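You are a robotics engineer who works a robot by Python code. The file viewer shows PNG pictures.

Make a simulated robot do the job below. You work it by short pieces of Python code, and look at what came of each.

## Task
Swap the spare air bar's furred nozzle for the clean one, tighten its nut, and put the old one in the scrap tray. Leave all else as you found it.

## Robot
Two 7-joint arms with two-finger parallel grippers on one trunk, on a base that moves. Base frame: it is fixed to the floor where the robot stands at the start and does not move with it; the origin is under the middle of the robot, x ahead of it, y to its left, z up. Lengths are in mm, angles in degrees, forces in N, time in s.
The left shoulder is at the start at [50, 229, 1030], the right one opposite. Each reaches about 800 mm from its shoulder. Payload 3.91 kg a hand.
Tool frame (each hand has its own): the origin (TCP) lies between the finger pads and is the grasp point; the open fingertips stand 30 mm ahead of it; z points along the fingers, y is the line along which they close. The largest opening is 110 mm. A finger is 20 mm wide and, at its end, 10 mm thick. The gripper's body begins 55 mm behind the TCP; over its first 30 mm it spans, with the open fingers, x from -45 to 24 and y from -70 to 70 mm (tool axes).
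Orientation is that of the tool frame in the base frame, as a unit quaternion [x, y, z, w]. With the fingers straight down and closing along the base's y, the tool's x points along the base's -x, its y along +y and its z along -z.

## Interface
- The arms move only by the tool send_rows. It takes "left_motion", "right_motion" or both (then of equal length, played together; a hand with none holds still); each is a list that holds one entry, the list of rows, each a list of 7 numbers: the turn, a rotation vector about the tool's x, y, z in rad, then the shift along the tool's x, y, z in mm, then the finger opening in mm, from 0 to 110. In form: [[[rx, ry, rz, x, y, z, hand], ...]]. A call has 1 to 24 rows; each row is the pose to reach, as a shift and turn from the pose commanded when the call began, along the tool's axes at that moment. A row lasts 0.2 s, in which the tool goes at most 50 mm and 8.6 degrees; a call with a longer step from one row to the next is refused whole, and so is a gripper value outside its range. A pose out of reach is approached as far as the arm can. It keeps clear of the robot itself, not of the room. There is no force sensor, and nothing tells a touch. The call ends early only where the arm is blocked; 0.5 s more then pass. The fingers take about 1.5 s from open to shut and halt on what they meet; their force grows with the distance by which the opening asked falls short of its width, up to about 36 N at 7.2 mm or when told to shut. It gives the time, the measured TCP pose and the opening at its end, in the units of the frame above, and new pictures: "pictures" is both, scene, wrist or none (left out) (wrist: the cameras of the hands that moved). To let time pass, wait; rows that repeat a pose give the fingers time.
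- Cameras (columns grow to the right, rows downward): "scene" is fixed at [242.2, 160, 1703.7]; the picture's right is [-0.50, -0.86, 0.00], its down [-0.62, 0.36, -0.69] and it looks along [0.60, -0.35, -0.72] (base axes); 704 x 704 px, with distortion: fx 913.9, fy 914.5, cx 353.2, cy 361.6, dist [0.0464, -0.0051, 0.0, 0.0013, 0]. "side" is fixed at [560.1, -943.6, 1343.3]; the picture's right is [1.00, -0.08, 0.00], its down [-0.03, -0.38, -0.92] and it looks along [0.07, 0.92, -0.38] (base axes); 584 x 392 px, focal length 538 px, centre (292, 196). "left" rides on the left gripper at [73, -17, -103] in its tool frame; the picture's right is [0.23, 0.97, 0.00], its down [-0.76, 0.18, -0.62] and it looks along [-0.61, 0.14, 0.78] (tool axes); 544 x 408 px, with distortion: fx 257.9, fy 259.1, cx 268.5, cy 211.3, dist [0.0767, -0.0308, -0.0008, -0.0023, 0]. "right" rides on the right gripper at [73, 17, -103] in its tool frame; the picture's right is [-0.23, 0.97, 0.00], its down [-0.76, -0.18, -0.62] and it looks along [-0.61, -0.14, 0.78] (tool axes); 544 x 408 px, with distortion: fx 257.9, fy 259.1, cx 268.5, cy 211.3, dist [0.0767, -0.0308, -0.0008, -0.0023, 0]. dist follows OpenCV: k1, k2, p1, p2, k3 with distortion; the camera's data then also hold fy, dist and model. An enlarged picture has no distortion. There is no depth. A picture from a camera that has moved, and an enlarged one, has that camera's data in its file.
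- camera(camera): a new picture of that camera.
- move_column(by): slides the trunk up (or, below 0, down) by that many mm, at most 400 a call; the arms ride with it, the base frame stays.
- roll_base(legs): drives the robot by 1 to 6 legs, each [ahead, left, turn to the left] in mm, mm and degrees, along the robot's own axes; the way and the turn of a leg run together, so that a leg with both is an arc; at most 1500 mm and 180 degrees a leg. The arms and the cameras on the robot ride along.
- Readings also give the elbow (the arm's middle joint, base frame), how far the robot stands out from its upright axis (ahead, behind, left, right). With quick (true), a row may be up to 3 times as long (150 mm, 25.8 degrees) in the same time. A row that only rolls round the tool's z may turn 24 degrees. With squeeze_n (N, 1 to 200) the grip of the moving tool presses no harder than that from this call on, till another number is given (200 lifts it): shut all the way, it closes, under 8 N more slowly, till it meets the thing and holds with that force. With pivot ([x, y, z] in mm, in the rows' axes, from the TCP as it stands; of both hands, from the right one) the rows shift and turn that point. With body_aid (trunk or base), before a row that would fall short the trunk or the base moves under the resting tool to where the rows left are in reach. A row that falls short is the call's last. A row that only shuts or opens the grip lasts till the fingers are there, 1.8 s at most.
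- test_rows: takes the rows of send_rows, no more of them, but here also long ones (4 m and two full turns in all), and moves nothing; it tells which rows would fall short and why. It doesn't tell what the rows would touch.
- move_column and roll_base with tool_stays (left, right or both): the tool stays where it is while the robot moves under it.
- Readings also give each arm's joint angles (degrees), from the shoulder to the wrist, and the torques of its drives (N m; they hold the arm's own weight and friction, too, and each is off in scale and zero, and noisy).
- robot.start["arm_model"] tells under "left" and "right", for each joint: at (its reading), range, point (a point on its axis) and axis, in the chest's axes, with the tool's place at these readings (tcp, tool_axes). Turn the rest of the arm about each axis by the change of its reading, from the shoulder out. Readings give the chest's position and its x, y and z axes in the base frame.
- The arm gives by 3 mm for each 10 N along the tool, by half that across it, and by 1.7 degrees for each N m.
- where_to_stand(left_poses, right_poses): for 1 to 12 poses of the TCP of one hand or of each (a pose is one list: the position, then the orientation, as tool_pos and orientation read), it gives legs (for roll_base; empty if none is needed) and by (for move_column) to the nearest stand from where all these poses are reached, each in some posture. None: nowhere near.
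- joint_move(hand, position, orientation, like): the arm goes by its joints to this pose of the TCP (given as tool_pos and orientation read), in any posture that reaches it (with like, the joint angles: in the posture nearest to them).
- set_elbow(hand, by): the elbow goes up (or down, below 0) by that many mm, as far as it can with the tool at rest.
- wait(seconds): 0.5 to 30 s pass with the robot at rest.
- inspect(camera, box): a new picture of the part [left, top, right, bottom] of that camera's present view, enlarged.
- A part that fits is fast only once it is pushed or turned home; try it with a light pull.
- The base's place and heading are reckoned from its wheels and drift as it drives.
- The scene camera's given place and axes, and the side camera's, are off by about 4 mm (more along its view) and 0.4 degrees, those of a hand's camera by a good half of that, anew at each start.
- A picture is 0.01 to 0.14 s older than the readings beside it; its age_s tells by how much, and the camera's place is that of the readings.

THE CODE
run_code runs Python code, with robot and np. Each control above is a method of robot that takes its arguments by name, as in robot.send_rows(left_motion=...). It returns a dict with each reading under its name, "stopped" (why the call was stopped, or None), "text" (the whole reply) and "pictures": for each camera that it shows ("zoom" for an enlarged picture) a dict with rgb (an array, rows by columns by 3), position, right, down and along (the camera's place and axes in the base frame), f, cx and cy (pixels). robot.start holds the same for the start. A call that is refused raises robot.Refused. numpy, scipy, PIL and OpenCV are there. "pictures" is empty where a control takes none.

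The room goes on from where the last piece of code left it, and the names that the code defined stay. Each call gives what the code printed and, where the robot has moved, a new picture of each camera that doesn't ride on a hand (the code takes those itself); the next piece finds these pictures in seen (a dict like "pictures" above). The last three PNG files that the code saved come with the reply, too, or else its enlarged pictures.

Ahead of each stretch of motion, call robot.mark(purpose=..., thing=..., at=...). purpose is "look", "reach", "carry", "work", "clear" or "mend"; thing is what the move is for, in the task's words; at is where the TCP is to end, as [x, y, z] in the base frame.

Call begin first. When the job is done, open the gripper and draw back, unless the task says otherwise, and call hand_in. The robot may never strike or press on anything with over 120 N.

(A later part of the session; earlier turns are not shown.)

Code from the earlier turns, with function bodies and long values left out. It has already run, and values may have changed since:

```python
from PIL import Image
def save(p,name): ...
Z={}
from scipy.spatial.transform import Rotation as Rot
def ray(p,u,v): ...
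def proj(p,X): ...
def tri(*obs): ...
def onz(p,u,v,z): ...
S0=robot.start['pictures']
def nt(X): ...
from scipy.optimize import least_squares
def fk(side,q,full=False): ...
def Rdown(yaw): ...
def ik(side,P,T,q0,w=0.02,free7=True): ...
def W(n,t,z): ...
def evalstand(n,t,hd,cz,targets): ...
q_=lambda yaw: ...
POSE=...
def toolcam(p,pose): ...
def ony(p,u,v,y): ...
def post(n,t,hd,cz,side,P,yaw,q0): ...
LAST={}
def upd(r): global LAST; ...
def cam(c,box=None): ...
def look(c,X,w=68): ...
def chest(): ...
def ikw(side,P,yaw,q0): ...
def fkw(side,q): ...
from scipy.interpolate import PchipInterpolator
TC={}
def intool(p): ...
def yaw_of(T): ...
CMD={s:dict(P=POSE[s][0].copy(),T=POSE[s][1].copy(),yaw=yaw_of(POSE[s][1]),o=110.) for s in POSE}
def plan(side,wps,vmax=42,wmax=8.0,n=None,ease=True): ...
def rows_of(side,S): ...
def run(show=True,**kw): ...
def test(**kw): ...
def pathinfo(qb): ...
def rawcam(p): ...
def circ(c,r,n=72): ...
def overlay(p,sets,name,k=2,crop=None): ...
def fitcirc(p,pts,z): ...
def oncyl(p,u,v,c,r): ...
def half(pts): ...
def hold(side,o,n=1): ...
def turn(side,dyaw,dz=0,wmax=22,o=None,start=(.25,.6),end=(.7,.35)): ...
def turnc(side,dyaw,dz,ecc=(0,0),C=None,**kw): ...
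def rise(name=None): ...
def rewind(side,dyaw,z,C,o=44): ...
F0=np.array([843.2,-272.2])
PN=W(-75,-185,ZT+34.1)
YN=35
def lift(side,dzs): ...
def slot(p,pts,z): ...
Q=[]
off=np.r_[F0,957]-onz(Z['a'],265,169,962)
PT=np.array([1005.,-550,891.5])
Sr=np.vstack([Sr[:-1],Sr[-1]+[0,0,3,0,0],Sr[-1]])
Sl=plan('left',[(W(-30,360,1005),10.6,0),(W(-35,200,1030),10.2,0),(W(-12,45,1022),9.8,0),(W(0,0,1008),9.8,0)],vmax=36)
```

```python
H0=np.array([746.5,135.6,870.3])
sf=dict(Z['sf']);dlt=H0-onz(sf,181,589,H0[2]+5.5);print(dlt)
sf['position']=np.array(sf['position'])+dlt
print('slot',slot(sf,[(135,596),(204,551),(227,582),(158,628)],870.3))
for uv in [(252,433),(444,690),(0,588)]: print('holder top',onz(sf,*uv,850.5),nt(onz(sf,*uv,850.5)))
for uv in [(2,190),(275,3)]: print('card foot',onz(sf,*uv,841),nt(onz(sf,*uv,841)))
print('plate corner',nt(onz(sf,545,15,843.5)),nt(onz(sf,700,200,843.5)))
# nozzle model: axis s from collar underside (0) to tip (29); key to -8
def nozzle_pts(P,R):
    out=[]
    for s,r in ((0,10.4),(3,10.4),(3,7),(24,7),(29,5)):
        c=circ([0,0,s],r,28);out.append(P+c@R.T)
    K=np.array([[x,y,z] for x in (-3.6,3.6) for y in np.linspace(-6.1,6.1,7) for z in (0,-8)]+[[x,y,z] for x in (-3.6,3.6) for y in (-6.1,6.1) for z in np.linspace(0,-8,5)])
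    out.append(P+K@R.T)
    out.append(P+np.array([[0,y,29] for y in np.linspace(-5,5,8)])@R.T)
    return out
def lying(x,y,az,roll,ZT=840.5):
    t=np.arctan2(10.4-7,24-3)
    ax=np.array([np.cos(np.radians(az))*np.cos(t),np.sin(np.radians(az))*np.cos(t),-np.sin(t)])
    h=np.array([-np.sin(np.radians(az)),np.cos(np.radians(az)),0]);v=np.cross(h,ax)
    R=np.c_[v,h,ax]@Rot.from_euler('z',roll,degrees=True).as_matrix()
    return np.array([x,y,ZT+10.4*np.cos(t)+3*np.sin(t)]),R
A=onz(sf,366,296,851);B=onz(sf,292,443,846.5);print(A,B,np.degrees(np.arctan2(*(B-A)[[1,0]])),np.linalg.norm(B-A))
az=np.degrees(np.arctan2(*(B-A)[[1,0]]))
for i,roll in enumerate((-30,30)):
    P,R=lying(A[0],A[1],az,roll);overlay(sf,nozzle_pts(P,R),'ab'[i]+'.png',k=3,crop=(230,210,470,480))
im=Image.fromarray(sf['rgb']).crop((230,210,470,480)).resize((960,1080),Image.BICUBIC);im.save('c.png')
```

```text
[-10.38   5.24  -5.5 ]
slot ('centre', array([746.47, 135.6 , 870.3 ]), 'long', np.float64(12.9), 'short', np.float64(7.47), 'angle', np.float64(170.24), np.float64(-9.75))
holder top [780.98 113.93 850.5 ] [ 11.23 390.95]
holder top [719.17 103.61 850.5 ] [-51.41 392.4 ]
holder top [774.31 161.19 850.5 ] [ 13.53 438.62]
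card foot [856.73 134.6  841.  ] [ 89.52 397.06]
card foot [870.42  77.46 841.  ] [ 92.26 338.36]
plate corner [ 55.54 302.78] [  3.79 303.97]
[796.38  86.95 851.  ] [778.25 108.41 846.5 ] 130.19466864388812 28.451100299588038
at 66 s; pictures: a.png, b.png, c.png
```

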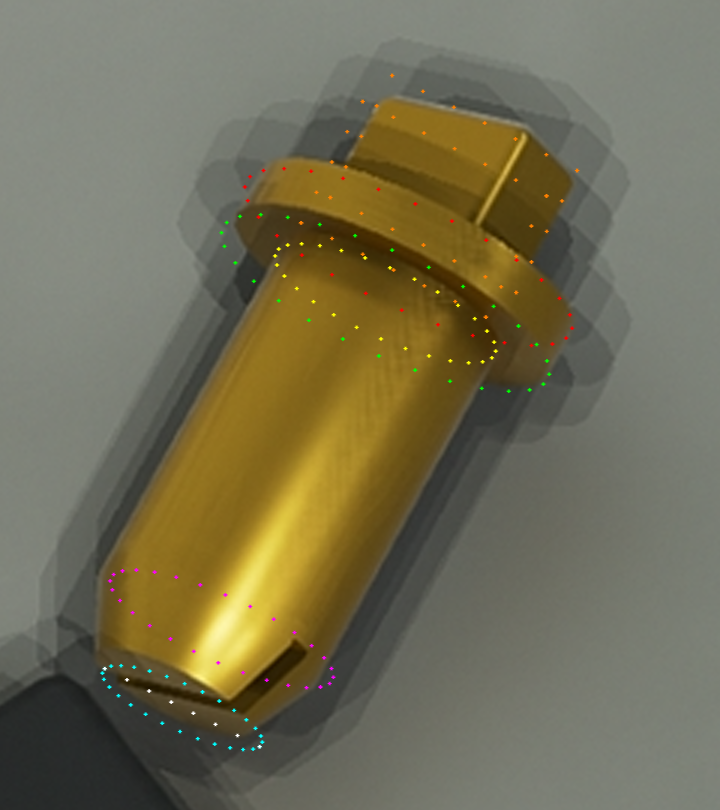

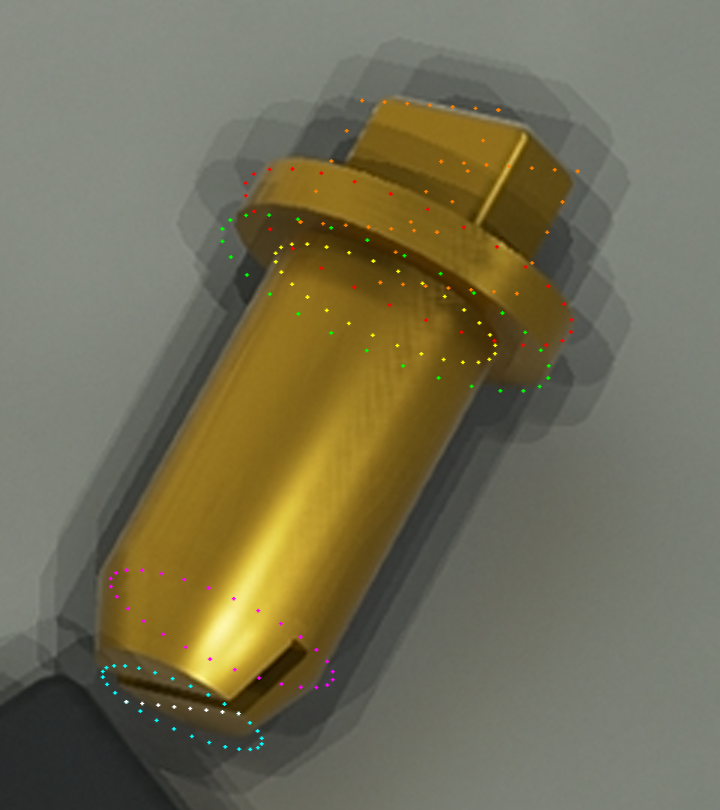

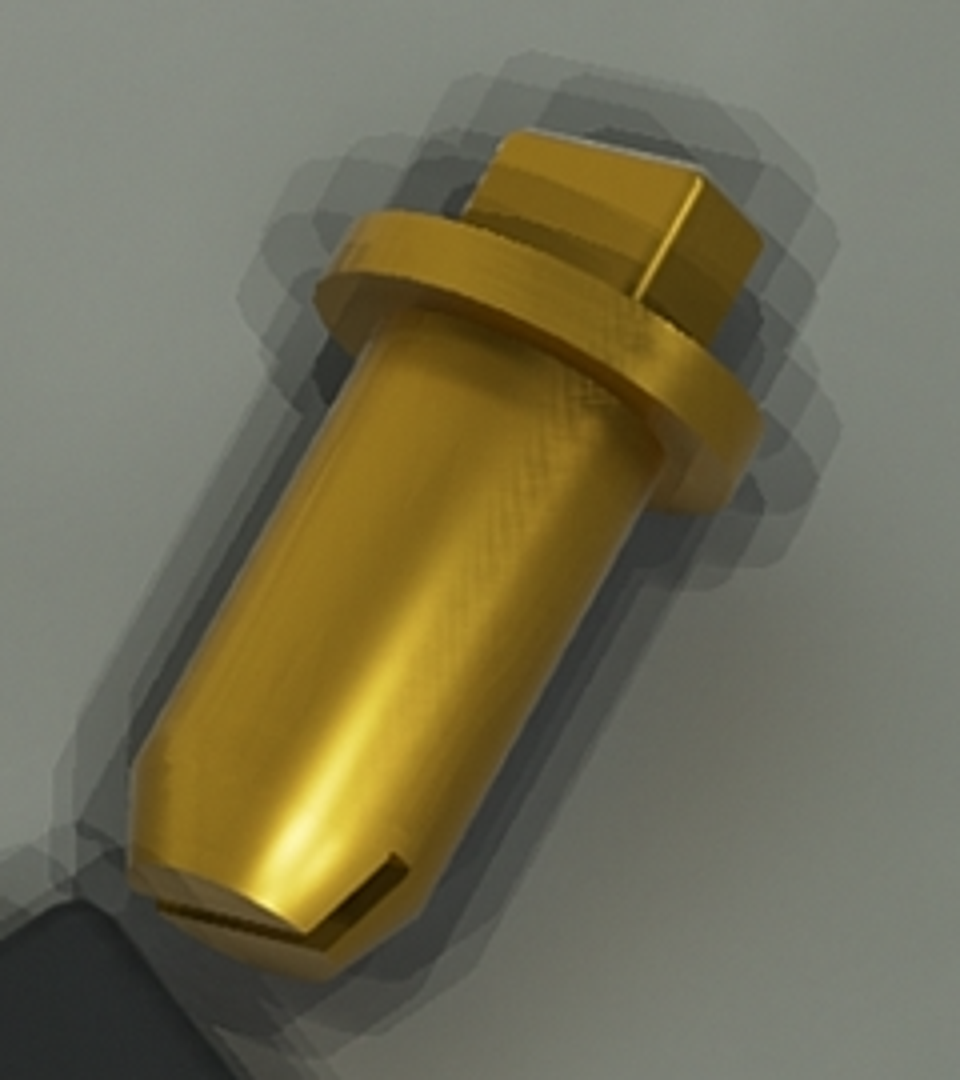

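```python
def Rof(yaw,tau=0,sig=0):
    return Rdown(yaw)@Rot.from_euler('y',tau,degrees=True).as_matrix()@Rot.from_euler('x',sig,degrees=True).as_matrix()
c2s=lambda u,v:(230+(u+.5)/4-.5,210+(v+.5)/4-.5)
obs=[c2s(512,131),c2s(700,173),c2s(765,243),c2s(158,907),c2s(315,942)]
best=[]
for sx in (1,-1):
  for sy in (1,-1):
    for r0 in (-70,-30,30,70):
      def f(q):
        P,R=lying(*q[:4]);a,b,L=q[4:7]
        M=np.array([[sx*a,sy*b,-L],[sx*a,-sy*b,-L],[-sx*a,-sy*b,-L],[0,sy*5,29],[0,-sy*5,29]])
        return np.r_[(proj(sf,P+M@R.T)-obs).ravel(),(a-3.6)*5,(b-6.1)*5,(L-8)*2]
      s=least_squares(f,[A[0],A[1],az,r0,3.6,6.1,8]);best.append((s.cost,sx,sy,s.x))
best.sort(key=lambda b:b[0])
for b in best[:6]: print(b)
q=best[0][3];Pn,Rn=lying(*q[:4]);print(Pn,Rn)
overlay(sf,nozzle_pts(Pn,Rn),'a.png',k=3,crop=(230,210,470,480))
```

```text
(np.float64(9.684520972574068), -1, -1, array([796.45,  86.15, 127.79,  22.4 ,   3.12,   5.78,   7.32]))
(np.float64(9.684520972596806), -1, -1, array([796.45,  86.15, 127.79,  22.4 ,   3.12,   5.78,   7.32]))
(np.float64(9.684520972621852), -1, -1, array([796.45,  86.15, 127.79,  22.4 ,   3.12,   5.78,   7.32]))
(np.float64(9.684520972680152), -1, -1, array([796.45,  86.15, 127.79,  22.4 ,   3.12,   5.78,   7.32]))
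(np.float64(9.684520972697026), 1, 1, array([796.45,  86.15, 127.79, 202.4 ,   3.12,   5.78,   7.32]))
(np.float64(9.684520972779444), 1, 1, array([796.45,  86.15, 127.79, 202.4 ,   3.12,   5.78,   7.32]))
[796.45  86.15 851.25] [[-0.21 -0.77 -0.6 ]
 [-0.35 -0.52  0.78]
 [-0.91  0.38 -0.16]]
at 66 s; pictures: a.png
```

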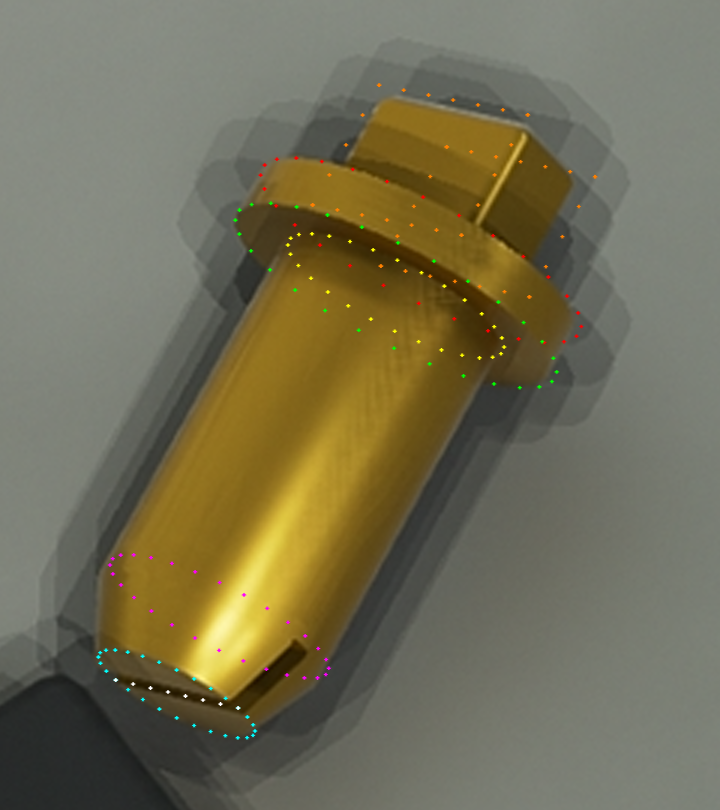

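```python
def grasp_pose(Pn,Rn,phi=45,s0=19.6,h=1.3,ZT=840.5):
    ax=Rn[:,2];azm=np.degrees(np.arctan2(ax[1],ax[0]));T=Rof(azm,phi)
    u=np.r_[ax[:2]/np.linalg.norm(ax[:2]),0]
    corner=np.r_[Pn[:2],ZT+h]+u*s0
    return corner-T@np.array([-10,0,30.]),azm,T
Pg,azg,Tg=grasp_pose(Pn,Rn);print(Pg,azg)
pin=Tg.T@(Pn-Pg);Rin=Tg.T@Rn;print('in hand',pin,Rin)
SEAT=np.array([843.2,-272.2,928.0]);YS=9.8
def seat_pose(pin,Rin,up=0,flip=False,seat=None,ys=None):
    Rw=Rot.from_euler('z',(YS if ys is None else ys)+(180 if flip else 0),degrees=True).as_matrix()
    T=Rw@Rin.T;return (SEAT if seat is None else seat)+[0,0,up]-T@pin,T
def euler_of(T,guess=(0,-50,0)):
    s=least_squares(lambda q:Rot.from_matrix(Rof(*q).T@T).as_rotvec(),guess);return s.x
def ikT(side,P,T,q0):
    c,Rb=chest();return ik(side,Rb.T@(np.array(P)-c),Rb.T@T,q0)
ql=np.array(LAST['left_joint angles'])
qg,e=ikT('left',Pg,Tg,[100,70,-110,90,-85,80,-30]);print('grasp q',qg,e,fkw('left',qg)[2][3])
for flip in (False,True):
    P,T=seat_pose(pin,Rin,0,flip);print(flip,P,euler_of(T),T[:,2],'wrist',nt(P-190*T[:,2]),(P-190*T[:,2])[2],'cam',nt(P+T@TC['left']['position']),(P+T@TC['left']['position'])[2])
    if T[0,2]>0:
        for q0 in (ql,[80,40,-70,120,-60,60,-100],[60,30,-50,120,-90,60,-100]):
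            q,e=ikT('left',P,T,q0);print('   ',q,e,fkw('left',q)[2][3])
```

```text
[775.77 112.82 870.08] 127.79108445505324
in hand [10.54 -0.   37.18] [[-0.54  0.22 -0.81]
 [ 0.38  0.92 -0.  ]
 [ 0.75 -0.31 -0.59]]
grasp q [  87.34   82.29 -110.1    93.84  -43.25   46.74  -78.87] 0.007641389251841999 [ 416.45  206.07 1120.6 ]
False [ 819.79 -266.97  958.3 ] [-12.6 -54.2  -0. ] [ 0.79 -0.18 -0.59] wrist [-163.44   70.73] 1069.4485186947036 cam [-145.46   42.84] 960.367663666675
    [ 103.37   21.08 -115.29  130.26 -151.54   71.84  -73.66] 0.014855379321411214 [ 680.92   41.68 1190.35]
    [  84.44   26.39  -98.43  130.26 -155.37   80.22  -90.84] 0.01588011184932464 [ 671.49   65.78 1099.59]
    [  65.32   26.34  -81.21  130.26 -161.07   86.8  -107.3 ] 0.012577123995520304 [ 648.75   61.29 1013.39]
True [ 866.61 -277.43  958.3 ] [167.4 -54.2  -0. ] [-0.79  0.18 -0.59] wrist [163.44 -70.73] 1069.4485186947038 cam [145.46 -42.84] 960.3676636666751
at 66 s; pictures: none, as the robot has not moved
```

```python
for s in CMD: CMD[s].setdefault('tau',0.);CMD[s].setdefault('sig',0.)
def st(side):
    c=CMD[side];return np.r_[c['P'],c['yaw'],c['o'],c.get('tau',0),c.get('sig',0)]
def full(S):
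    S=np.atleast_2d(np.array(S,float));return S if S.shape[1]==7 else np.c_[S,np.zeros((len(S),2))]
def Tof(s): return Rof(s[3],s[5],s[6])
def angs(S):
    return np.array([np.degrees(Rot.from_matrix(Tof(a).T@Tof(b)).magnitude()) for a,b in zip(S[:-1],S[1:])])
def plan7(side,wps,vmax=40,wmax=7.8,n=None,start=None):
    A=np.array([st(side) if start is None else start]+[np.r_[w[0],w[1],w[2],(w[3] if len(w)>3 else 0),(w[4] if len(w)>4 else 0)] for w in wps],float)
    da=np.linalg.norm(np.diff(A[:,[3,5,6]],axis=0),axis=1)
    seg=np.maximum(np.maximum(np.linalg.norm(np.diff(A[:,:3],axis=0),axis=1)/vmax,da/wmax),1e-3)
    s=np.r_[0,np.cumsum(seg)];f=PchipInterpolator(s,A) if len(A)>2 else (lambda u:A[0]+np.outer(u/s[-1],A[1]-A[0]))
    N=n or max(1,int(np.ceil(s[-1])))
    while True:
        w=np.ones(N)
        if N>=4: w[0]=w[-1]=.4;w[1]=w[-2]=.8
        u=np.cumsum(w)/w.sum()*s[-1];S=f(u);B=np.vstack([A[0],S])
        if np.linalg.norm(np.diff(B[:,:3],axis=0),axis=1).max()<=vmax*1.1 and angs(B).max()<=min(8.4,wmax*1.07):
            S[:,4]=np.round(S[:,4],2);return S
        N+=1
def rows_of(side,S):
    c=CMD[side];out=[];prev=np.zeros(3)
    for s in full(S):
        rv=Rot.from_matrix(c['T'].T@Tof(s)).as_rotvec();a=np.linalg.norm(rv)
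        if a>1e-6:
            alt=rv*(a-2*np.pi)/a
            if np.linalg.norm(alt-prev)<np.linalg.norm(rv-prev): rv=alt
        prev=rv
        out.append([float(v) for v in np.r_[rv,c['T'].T@(s[:3]-c['P']),np.clip(s[4],0,110)]])
    return out
def run(show=True,**kw):
    Ss={s:full(kw.pop(s)) for s in ('left','right') if s in kw}
    N=max(len(S) for S in Ss.values())
    for s in Ss: Ss[s]=np.vstack([Ss[s]]+[Ss[s][-1:]]*(N-len(Ss[s])))
    k=int(np.ceil(N/24));step=int(np.ceil(N/k))
    for i in range(0,N,step):
        args={s+'_motion':[rows_of(s,S[i:i+step])] for s,S in Ss.items()}
        r=upd(robot.send_rows(**args,**kw))
        for s,S in Ss.items():
            e=S[i:i+step][-1];CMD[s]=dict(P=e[:3].copy(),T=Tof(e),yaw=float(e[3]),o=float(e[4]),tau=float(e[5]),sig=float(e[6]))
            if show: print(s,'t',r['time'],'cmd',e,'| meas',POSE[s][0],'rot err',np.degrees(Rot.from_matrix(POSE[s][1]@Tof(e).T).as_rotvec()),'open',r[s+'_opening'],'q',r[s+'_joint angles'],'tq',r[s+'_joint torques'])
        if r['stopped']: print('STOPPED',r['stopped'],r['text']);return r
    return r
def test(**kw):
    r=robot.test_rows(**{s+'_motion':[rows_of(s,S)] for s,S in kw.items()});return r['text']
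S1=plan7('left',[(W(-15,130,1050),55,30,8),(W(-15,350,990),112,30,35),(Pg+[0,0,36],azg,30,45)])
Pi,Ti=seat_pose(pin,Rin,25);ei=euler_of(Ti)
g=np.r_[Pg,azg,30,45,0]
S2=plan7('left',[(Pg+[0,0,60],azg,0,42),(W(-10,300,1030),90,0,10),(W(-15,120,1035),25,0,-35),(Pi,ei[0],0,ei[1])],start=g)
P0_,T0_=seat_pose(pin,Rin,0)
print(len(S1),len(S2))
seq=np.vstack([S1[2::3],S1[-1],g,S2[1::2],S2[-1],np.r_[P0_,ei[0],0,ei[1],0]]);print(len(seq));print(test(left=seq))
print(S1)
```

```text
18 30
25
Traceback (most recent call last):
  File "code48", line 53, in <module>
    seq=np.vstack([S1[2::3],S1[-1],g,S2[1::2],S2[-1],np.r_[P0_,ei[0],0,ei[1],0]]);print(len(seq));print(test(left=seq))
                                                                                                        ~~~~^^^^^^^^^^
  File "code48", line 46, in test
    r=robot.test_rows(**{s+'_motion':[rows_of(s,S)] for s,S in kw.items()});return r['text']
Refused: the rows must be a list of 1 to 24 entries
at 66 s; pictures: none, as the robot has not moved
```

```python
seq=np.vstack([S1[3::4],S1[-1],g,S2[1:-1:2],S2[-1],np.r_[P0_,ei[0],0,ei[1],0]]);print(len(seq));print(test(left=seq))
print(S1)
```

```text
22
every row is in reach
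[[ 840.3  -264.59 1013.16   12.97    2.91    0.24    0.  ]
 [ 834.59 -248.99 1022.59   19.26    8.73    0.89    0.  ]
 [ 827.62 -228.78 1032.63   27.05   15.66    1.99    0.  ]
 [ 820.89 -207.79 1040.54   34.75   21.75    3.36    0.  ]
 [ 814.41 -186.02 1046.17   42.36   26.49    4.95    0.  ]
 [ 808.23 -163.48 1049.34   49.85   29.37    6.71    0.  ]
 [ 802.31 -140.06 1049.91   57.23   30.      8.6     0.  ]
 [ 795.93 -114.5  1048.28   64.51   30.     10.94    0.  ]
 [ 789.17  -87.01 1044.7    71.71   30.     13.76    0.  ]
 [ 782.42  -58.42 1039.26   78.83   30.     16.98    0.  ]
 [ 776.09  -29.52 1032.05   85.87   30.     20.49    0.  ]
 [ 770.57   -1.12 1023.14   92.84   30.     24.22    0.  ]
 [ 766.27   25.96 1012.64   99.75   30.     28.07    0.  ]
 [ 763.59   50.92 1000.63  106.58   30.     31.95    0.  ]
 [ 763.02   72.96  986.63  113.35   30.     35.77    0.  ]
 [ 767.     92.19  956.24  119.98   30.     39.83    0.  ]
 [ 772.66  106.16  922.98  125.2    30.     43.26    0.  ]
 [ 775.77  112.82  906.08  127.79   30.     45.      0.  ]]
at 66 s; pictures: scene, side
```

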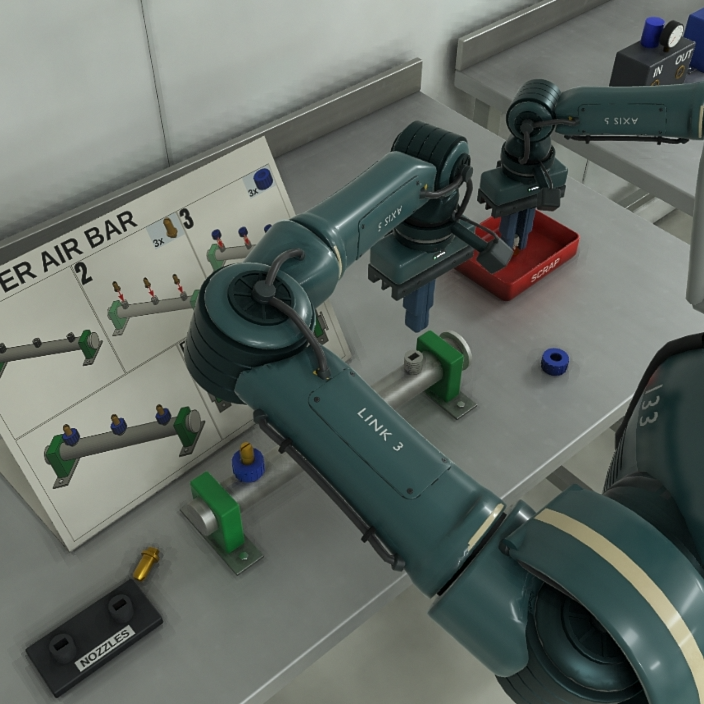

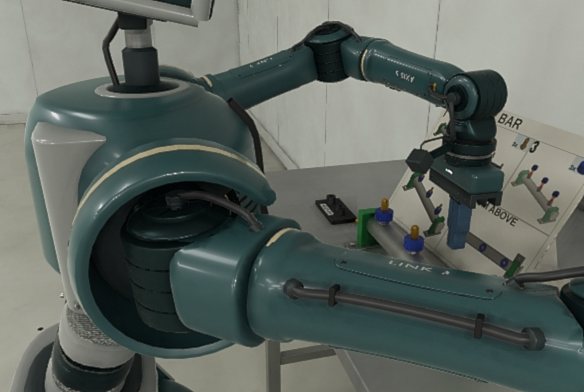

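```python
for z in (79,80,81): print(slot(intool(Z['l5z']),half([(477,333),(649,370),(624,468),(456,433)]),z))
print(Z['l5z']['raw'],slot(Z['l5z'],half([(477,333),(649,370),(624,468),(456,433)]),928))
robot.mark(purpose='clear',thing='the furred nozzle, in the scrap tray',at=[float(PT[0]),float(PT[1]),950.])
Sr=np.vstack([full(hold('right',46)),plan7('right',[(PT+[0,0,25],-5,46),(PT+[-15,6,60],-2,46)],start=np.r_[PT,-5,46,0,0])])
r=run(right=Sr)
Z['r17']=cam('right');save(Z['r17'],'r.png')
robot.mark(purpose='reach',thing='the nut',at=[float(v) for v in PN])
Sr=plan7('right',[(W(15,-230,955),18,46),(PN+[0,0,45],YN,46),(PN+[0,0,0.2],YN,46)],vmax=36)
r=run(right=Sr)
p=rise('r18z');overlay(intool(p),[circ([-.2,-.2,15.5],16.1)],'a.png')
save(cam('scene',[435,170,595,330]),'tray.png')
```

```text
('centre', array([ 0.97, -0.43, 79.  ]), 'long', np.float64(12.82), 'short', np.float64(7.7), 'angle', np.float64(0.79), np.float64(0.63))
('centre', array([ 0.58, -0.33, 80.  ]), 'long', np.float64(12.89), 'short', np.float64(7.75), 'angle', np.float64(0.79), np.float64(0.63))
('centre', array([ 0.19, -0.23, 81.  ]), 'long', np.float64(12.96), 'short', np.float64(7.79), 'angle', np.float64(0.79), np.float64(0.63))
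[ 772.6 -301.3 1112.4] ('centre', array([ 841.95, -272.32,  928.  ]), 'long', np.float64(12.94), 'short', np.float64(7.78), 'angle', np.float64(-10.61), np.float64(169.51))
right t 67.6 cmd [ 990.  -544.   951.5   -2.    46.     0.     0. ] | meas [ 989.1 -545.3  952. ] rot err [-0.12 -0.11 -0.18] open 46.5 q [101.2, 47.8, -105.0, 80.2, -81.6, 84.8, -136.2] tq [14.11, -1.66, 6.16, -1.36, 0.07, 0.08, 0.03]
right t 70.0 cmd [ 804.19 -467.98  874.8    35.     46.      0.      0.  ] | meas [ 805.4 -467.2  873.8] rot err [-0.07  0.22 -0.09] open 46.5 q [95.3, 53.1, -109.6, 123.0, -95.6, 75.4, -134.4] tq [10.2, -0.17, 5.45, 0.52, -0.05, -0.06, 0.06]
at 70 s; pictures: scene, side, r.png, a.png, tray.png
```

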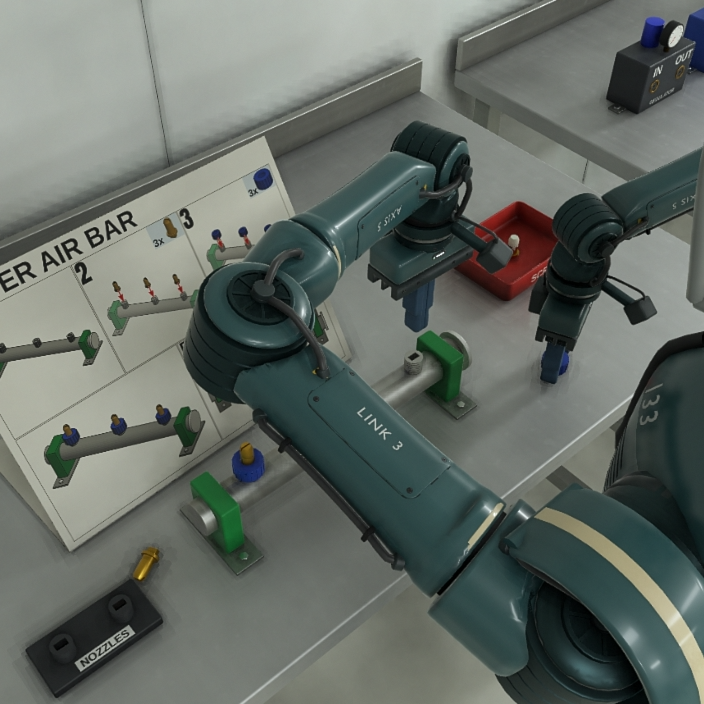

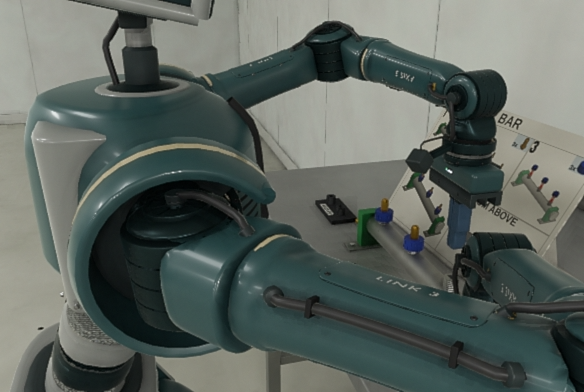

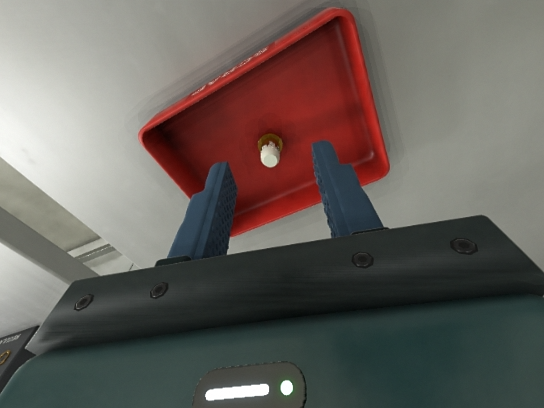

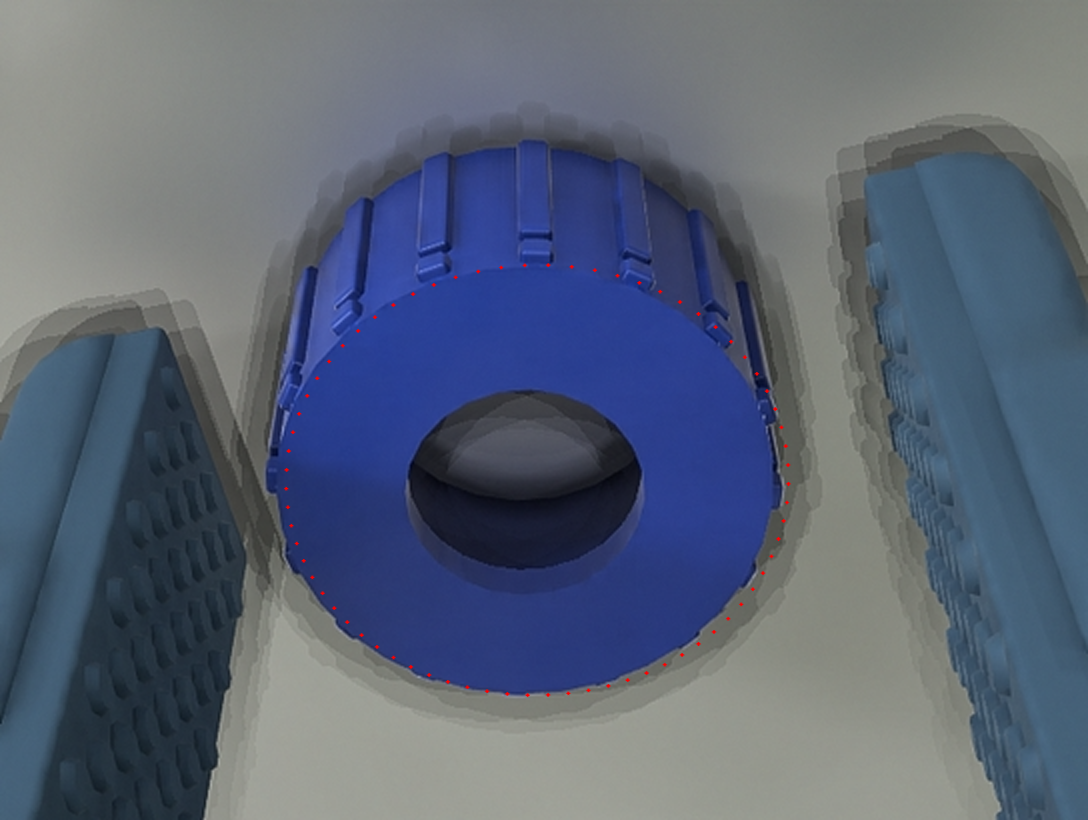

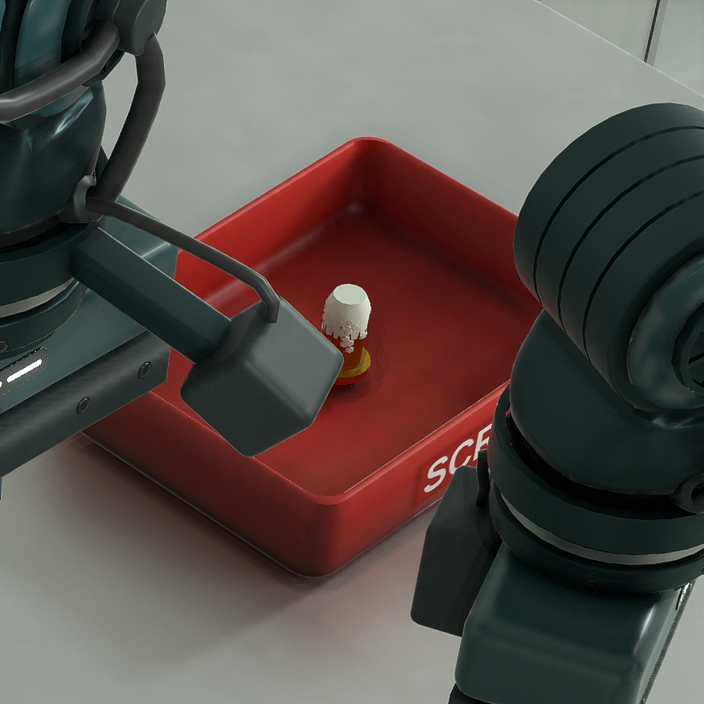

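```python
robot.mark(purpose='mend',thing='the fallen clean nozzle',at=[float(v) for v in Pg])
r=run(left=S1)
Z['l6']=cam('left');save(Z['l6'],'l.png')
Z['l6z']=look('left',Pn+Rn[:,2]*10,80);overlay(Z['l6z'],nozzle_pts(Pn,Rn),'a.png');overlay(Z['l6z'],[],'b.png')
```

```text
left t 74.2 cmd [775.77 112.82 906.08 127.79  30.    45.     0.  ] | meas [774.4 114.2 904.5] rot err [ 0.14  0.14 -0.05] open 29.5 q [93.7, 84.8, -110.0, 96.4, -47.0, 51.3, -72.9] tq [6.81, -1.05, 7.1, 0.88, 0.67, -0.08, -0.19]
at 74 s; pictures: scene, side, l.png, a.png, b.png
```

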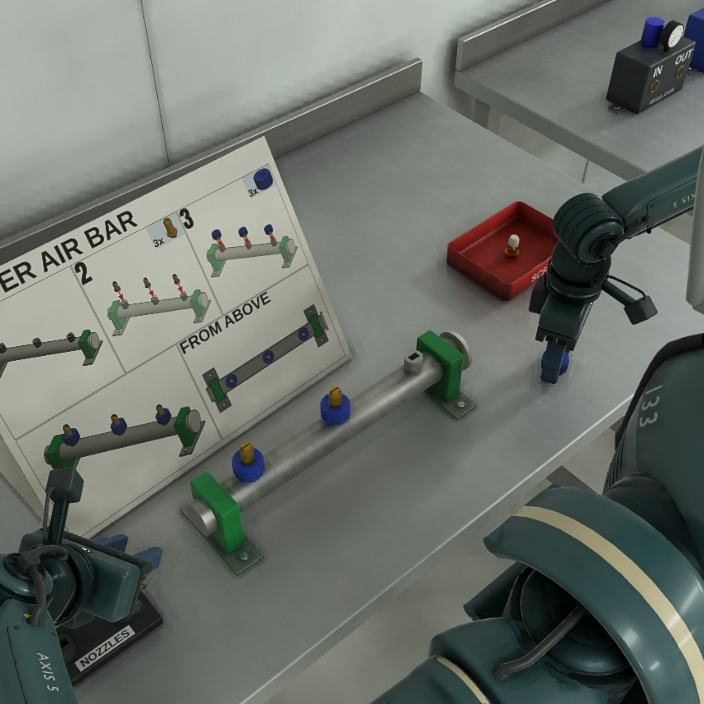

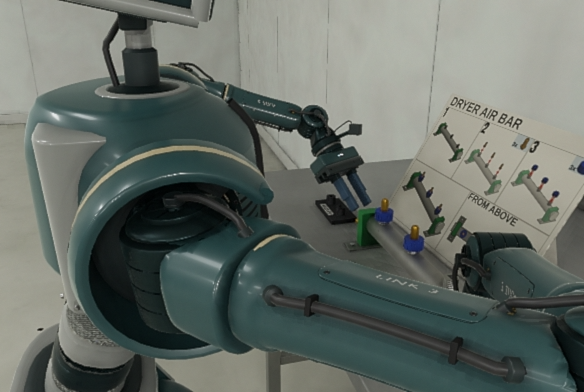

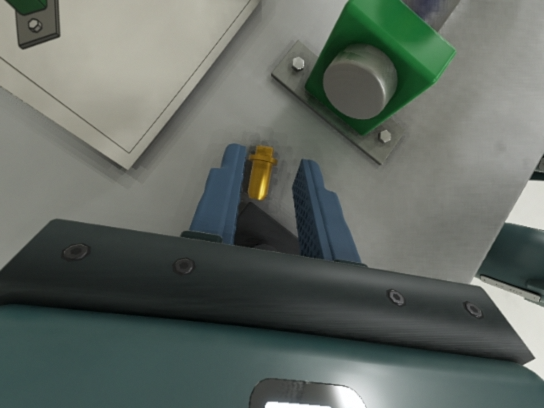

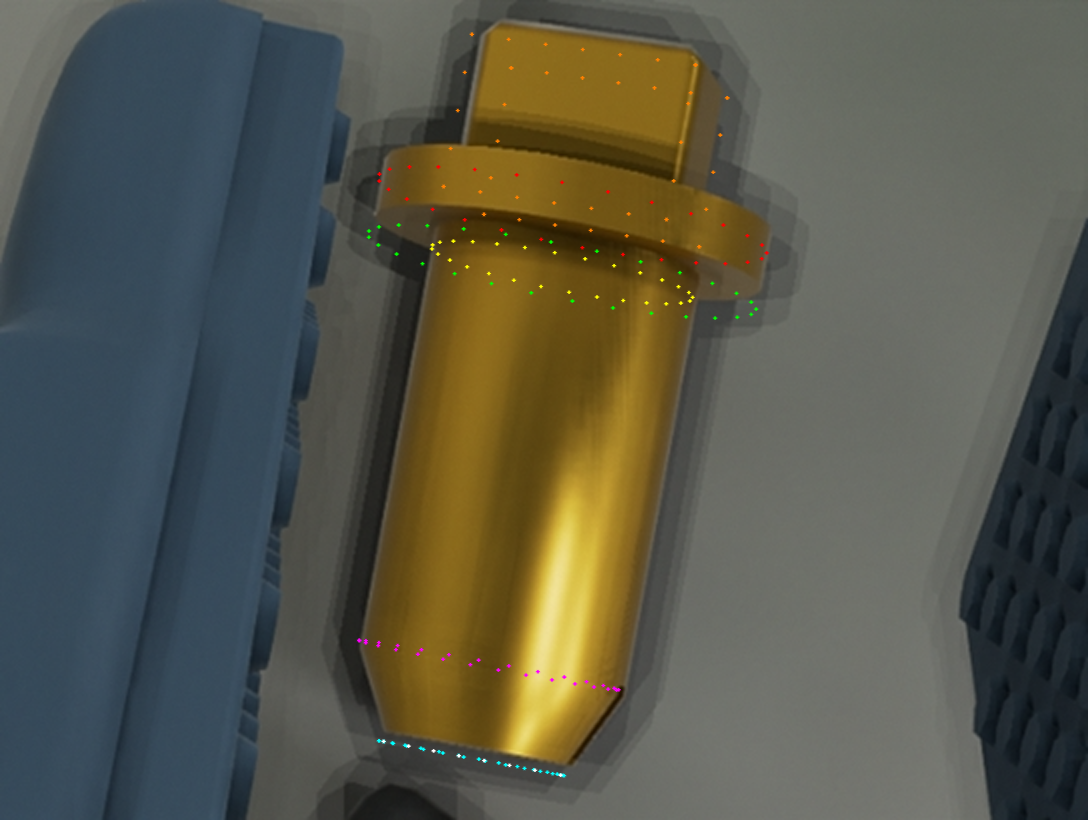

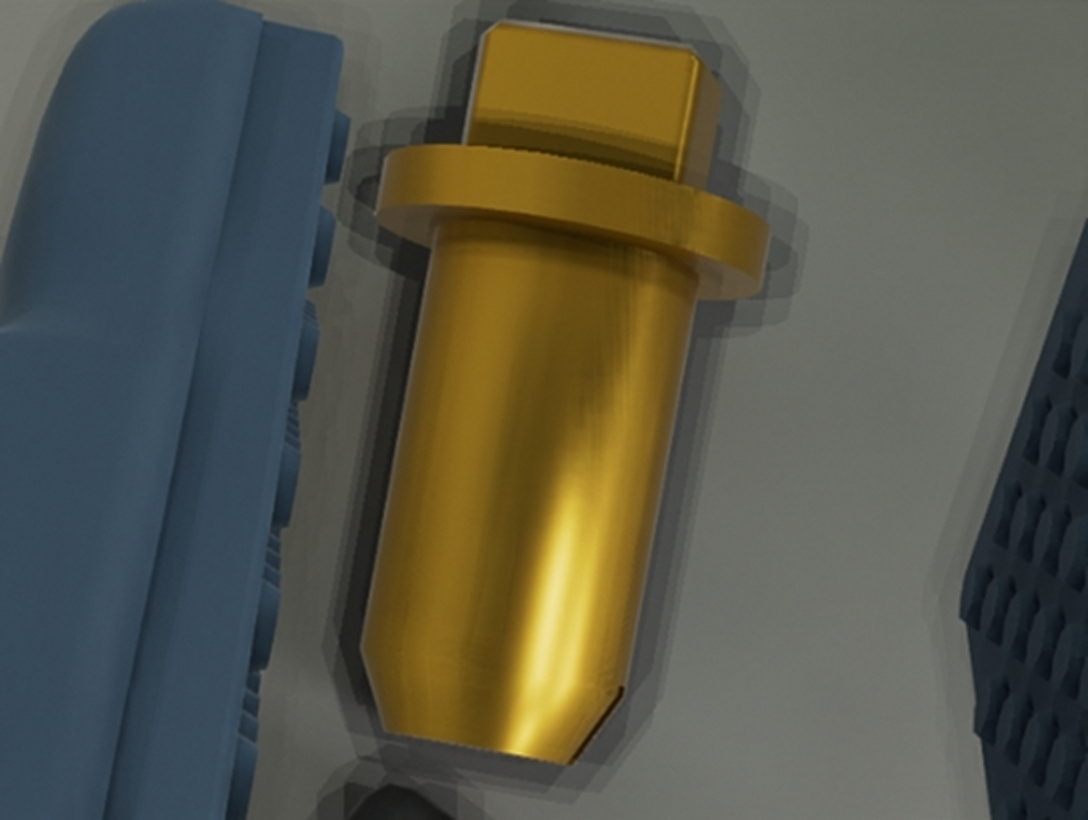

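```python
def incmd(p,c=None):
    c=c or CMD[p['side']];q=dict(p);t=TC[p['side']]
    q['position']=c['P']+c['T']@t['position']
    for k in ('right','down','along'): q[k]=c['T']@t[k]
    return q
def dcirc(p,P,R,s,r,pts):
    U=proj(p,P+circ([0,0,s],r,360)@R.T);A=U;B=np.roll(U,-1,0);D=B-A;out=[]
    for x in np.array(pts):
        t=np.clip(((x-A)*D).sum(1)/np.maximum((D*D).sum(1),1e-9),0,1);d=np.linalg.norm(A+t[:,None]*D-x,axis=1);i=d.argmin()
        out.append(d[i]*np.sign(D[i,0]*(x-A[i])[1]-D[i,1]*(x-A[i])[0]))
    return np.array(out)
def dsil(p,P,R,r,pts):
    out=[]
    for u,v in pts:
        o,d=ray(p,u,v);n=np.cross(d,R[:,2]);n/=np.linalg.norm(n);out.append((abs((P-o)@n)-r)*p['f']/np.linalg.norm(P-o))
    return np.array(out)
O6=dict(c0=half([(387,155),(430,146),(500,147),(580,160),(660,178),(730,201),(768,225)]),
 c1=half([(378,212),(410,206),(470,207),(550,217),(630,238),(700,257),(755,283),(405,236),(725,298)]),
 sil=half([(428,260),(395,460),(363,645),(696,290),(662,490),(628,680)]),
 tip=half([(387,731),(480,747),(571,765)]),sh=half([(361,650),(625,690)]))
def resid(p,P,R,O,D):
    r=[]
    for k,(s,rr) in dict(c0=(0,D['Rc']),c1=(D['hc'],D['Rc']),c2=(D['hc'],D['Rb']),sh=(D['s1'],D['Rb']),tip=(D['L'],D['Rt'])).items():
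        if k in O: r.append(dcirc(p,P,R,s,rr,O[k]))
    if 'sil' in O: r.append(dsil(p,P,R,D['Rb'],O['sil']))
    return np.concatenate(r)
pc=incmd(Z['l6z'])
def f(q):
    P,R=lying(q[0],q[1],q[2],22.4,ZT=q[3]);R=Rot.from_rotvec(np.cross(R[:,2],[0,0,1])*np.radians(q[9])).as_matrix()@R
    D=dict(Rc=10.4,hc=q[4],Rb=q[5],s1=q[6],L=q[7],Rt=q[8]);f.out=(P,R,D)
    return np.r_[resid(pc,P,R,O6,D),q[9]*.5]
s=least_squares(f,[Pn[0],Pn[1],127.8,840.5,3,7,24,29,5,0]);f(s.x);print(s.x,np.abs(s.fun).max());Pn2,Rn2,DN=f.out;print(Pn2,Rn2,DN)
def nozzle_pts(P,R,D=None):
    D=D or DN;out=[]
    for s,r in ((0,D['Rc']),(D['hc'],D['Rc']),(D['hc'],D['Rb']),(D['s1'],D['Rb']),(D['L'],D['Rt'])):
        out.append(P+circ([0,0,s],r,28)@R.T)
    a,b,L=D.get('a',3.2),D.get('b',5.9),D.get('k',7.2)
    K=np.array([[x,y,z] for x in (-a,a) for y in np.linspace(-b,b,7) for z in (-L,)]+[[x,y,z] for x in (-a,a) for y in (-b,b) for z in np.linspace(0,-L,5)])
    out.append(P+K@R.T);out.append(P+np.array([[x,y,D['L']] for x in (-.7,.7) for y in np.linspace(-5,5,8)])@R.T)
    return out
overlay(pc,nozzle_pts(Pn2,Rn2),'a.png')
print('holder corner',nt(onz(pc,*half([(395,787)])[0],850.5)),nt(Pn2+Rn2[:,2]*DN['L']))
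```

```text
[797.78  89.62 127.55 853.26   3.26   6.53  22.72  21.29  43.91   6.84] 10.844584960580532
[797.78  89.62 864.01] [[-0.28 -0.74 -0.61]
 [-0.26 -0.55  0.79]
 [-0.92  0.38 -0.04]] {'Rc': 10.4, 'hc': np.float64(3.257094691225639), 'Rb': np.float64(6.532225639972389), 's1': np.float64(22.723883905473006), 'L': np.float64(21.285908123211875), 'Rt': np.float64(43.91003849083972)}
holder corner [ 13.42 389.61] [ 13.61 382.91]
at 74 s; pictures: a.png
```

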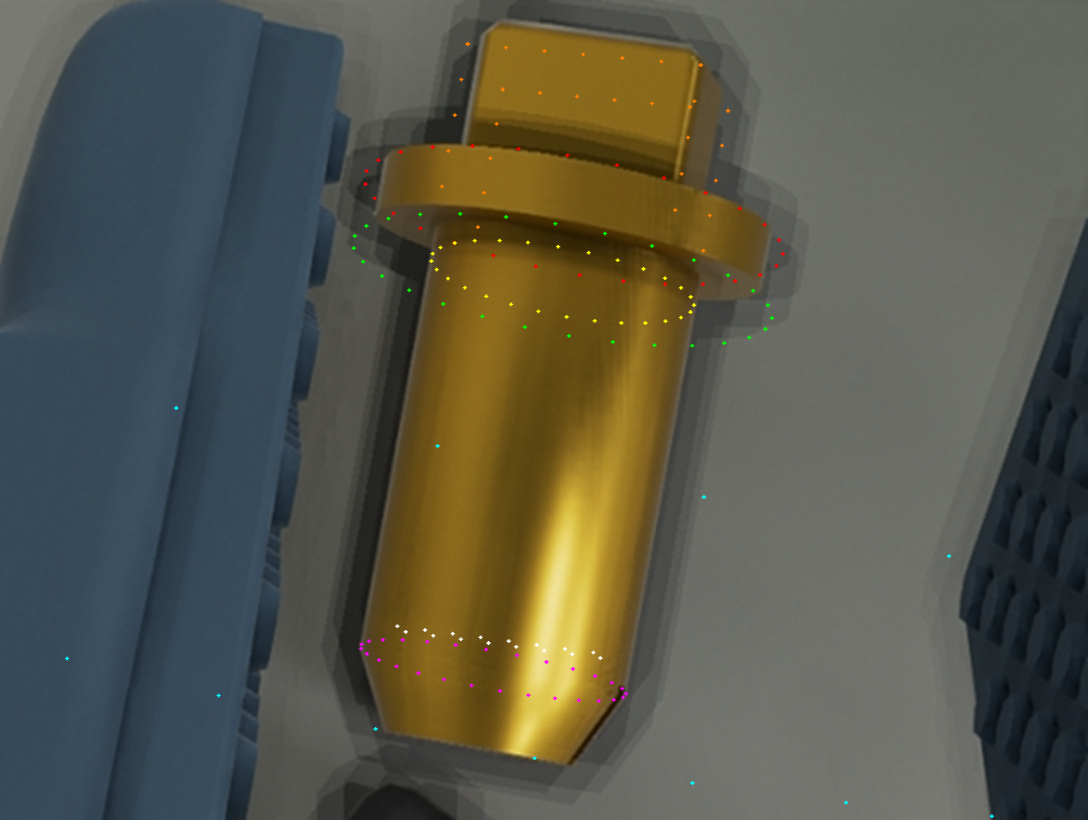

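```python
O6['csil']=half([(381,185),(766,255)])
O6['c0']=O6['c0'][1:-1];O6['c1']=O6['c1'][1:]
def resid(p,P,R,O,D):
    r=[]
    for k,(s,rr) in dict(c0=(0,D['Rc']),c1=(D['hc'],D['Rc']),c2=(D['hc'],D['Rb']),sh=(D['s1'],D['Rb']),tip=(D['L'],D['Rt'])).items():
        if k in O: r.append(dcirc(p,P,R,s,rr,O[k]))
    if 'sil' in O: r.append(dsil(p,P,R,D['Rb'],O['sil']))
    if 'csil' in O: r.append(dsil(p,P,R,D['Rc'],O['csil']))
    return np.concatenate(r)
def f(q):
    P,R=lying(q[0],q[1],q[2],22.4,ZT=q[3]);h=np.cross(R[:,2],[0,0,1]);R=Rot.from_rotvec(h/np.linalg.norm(h)*np.radians(q[8])).as_matrix()@R
    D=dict(Rc=q[5],hc=q[4],Rb=7.0,s1=q[6],L=q[7],Rt=5.0);f.out=(P,R,D)
    return np.r_[resid(pc,P,R,O6,D),q[8]*.3,(q[3]-840.5)*.3]
best=None
for dx in (0,.7,1.4,2):
    s=least_squares(f,[Pn[0]+.6*dx,Pn[1]-.8*dx,127.8,840.5,3.1,10.4,25,29.5,0],x_scale=1.0,diff_step=1e-6)
    print(s.x,s.cost)
    if best is None or s.cost<best.cost: best=s
f(best.x);Pn2,Rn2,DN=f.out;print(Pn2,Rn2,DN)
overlay(pc,nozzle_pts(Pn2,Rn2),'a.png')
```

```text
[799.42  85.68 127.58 841.47   3.48  10.22  24.67  28.42   6.89] 143.81762423099434
[799.42  85.68 127.58 841.47   3.48  10.22  24.67  28.42   6.89] 143.81762422980458
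[799.42  85.68 127.58 841.47   3.48  10.22  24.67  28.42   6.89] 143.81762423032302
[799.42  85.68 127.58 841.47   3.48  10.22  24.67  28.42   6.89] 143.81762422778732
[799.42  85.68 852.22] [[-0.28 -0.74 -0.61]
 [-0.26 -0.55  0.79]
 [-0.92  0.38 -0.04]] {'Rc': np.float64(10.219303825921838), 'hc': np.float64(3.4790360664247073), 'Rb': 7.0, 's1': np.float64(24.670022514100076), 'L': np.float64(28.418951665165814), 'Rt': 5.0}
at 74 s; pictures: a.png
```

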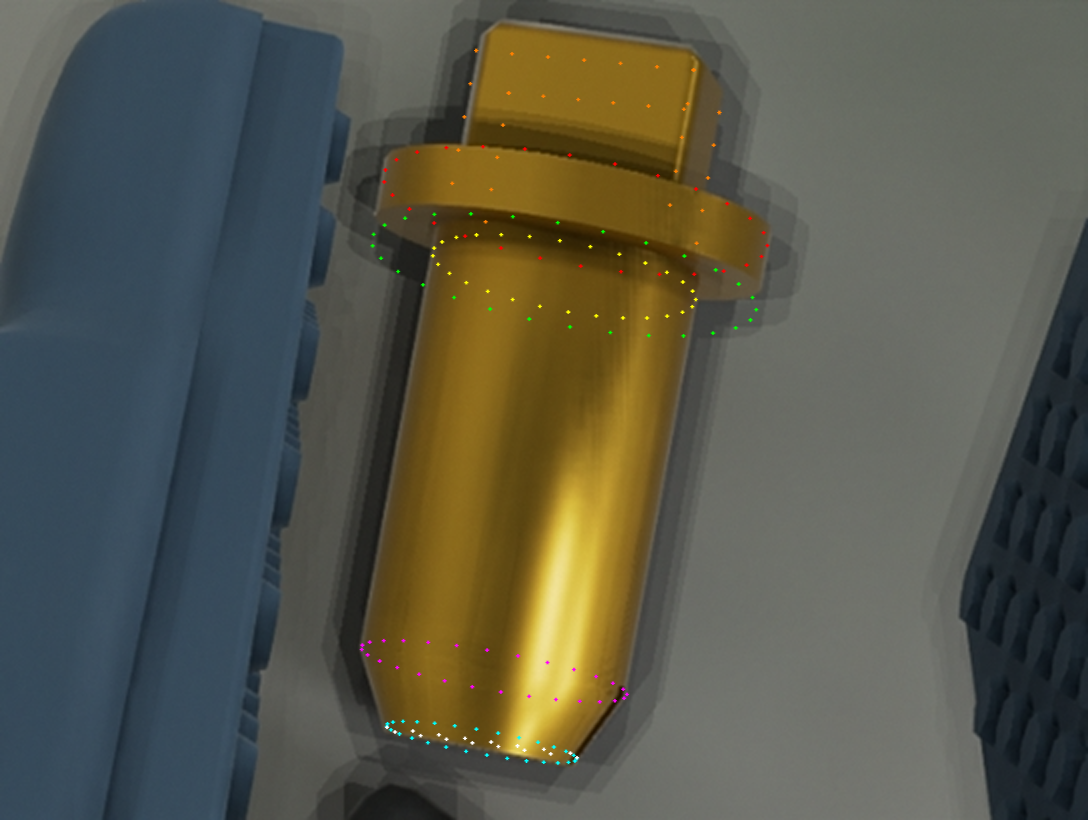

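```python
def darc(p,P,R,s,r,pts,which):
    c=P+R[:,2]*s;v=R.T@(np.array(p['position'])-c);a0=np.arctan2(v[1],v[0])+(np.pi if which=='f' else 0)
    span=np.pi if which=='a' else np.pi/2*1.05
    a=a0+np.linspace(-span,span,181);U=proj(p,c+(r*np.c_[np.cos(a),np.sin(a),0*a])@R.T);A=U[:-1];D=np.diff(U,axis=0);out=[]
    for x in np.array(pts):
        t=np.clip(((x-A)*D).sum(1)/np.maximum((D*D).sum(1),1e-9),0,1);d=np.linalg.norm(A+t[:,None]*D-x,axis=1);i=d.argmin()
        out.append(d[i]*np.sign(D[i,0]*(x-A[i])[1]-D[i,1]*(x-A[i])[0]))
    return np.array(out)
def resid(p,P,R,O,D):
    r=[];G=dict(c0=(0,D['Rc']),c1=(D['hc'],D['Rc']),c2=(D['hc'],D['Rb']),sh=(D['s1'],D['Rb']),tp=(D['L'],D['Rt']))
    for k,pts in O.items():
        if k=='sil': r.append(dsil(p,P,R,D['Rb'],pts))
        elif k=='csil': r.append(dsil(p,P,R,D['Rc'],pts))
        else: r.append(darc(p,P,R,*G[k[:2]],pts,k[2]))
    return np.concatenate(r)
O6=dict(c0n=half([(430,146),(500,147),(580,160),(660,178),(730,201)]),
 c1n=half([(410,206),(470,207),(550,217),(630,238),(700,257)]),c1f=half([(405,236),(725,298)]),
 sil=half([(428,260),(395,460),(363,645),(696,290),(662,490),(628,680)]),csil=half([(381,185),(766,255)]),
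 tpf=half([(430,740),(480,748),(530,757)]))
def f(q):
    P,R=lying(q[0],q[1],q[2],22.4,ZT=q[3]);h=np.cross(R[:,2],[0,0,1]);R=Rot.from_rotvec(h/np.linalg.norm(h)*np.radians(q[7])).as_matrix()@R
    D=dict(Rc=q[5],hc=q[4],Rb=7.0,s1=q[6]-4.4,L=q[6],Rt=5.0);f.out=(P,R,D)
    return np.r_[resid(pc,P,R,O6,D),q[7]*.3,(q[3]-840.5)*.3]
s=least_squares(f,[Pn[0]+.6,Pn[1]-.8,127.8,840.5,3.1,10.4,29.5,0],diff_step=1e-6);print(s.x,s.cost)
f(s.x);Pn2,Rn2,DN=f.out;print(Pn2,Rn2,DN);ZTl=s.x[3]
overlay(pc,nozzle_pts(Pn2,Rn2),'a.png')
```

```text
[799.91  85.2  128.14 842.55   3.11  10.18  29.36   0.16] 4.147518282120224
[799.91  85.2  853.3 ] [[-0.21 -0.76 -0.61]
 [-0.35 -0.52  0.78]
 [-0.91  0.38 -0.16]] {'Rc': np.float64(10.184127119840705), 'hc': np.float64(3.1111634288389522), 'Rb': 7.0, 's1': np.float64(24.96316046658373), 'L': np.float64(29.363160466583732), 'Rt': 5.0}
at 74 s; pictures: a.png
```

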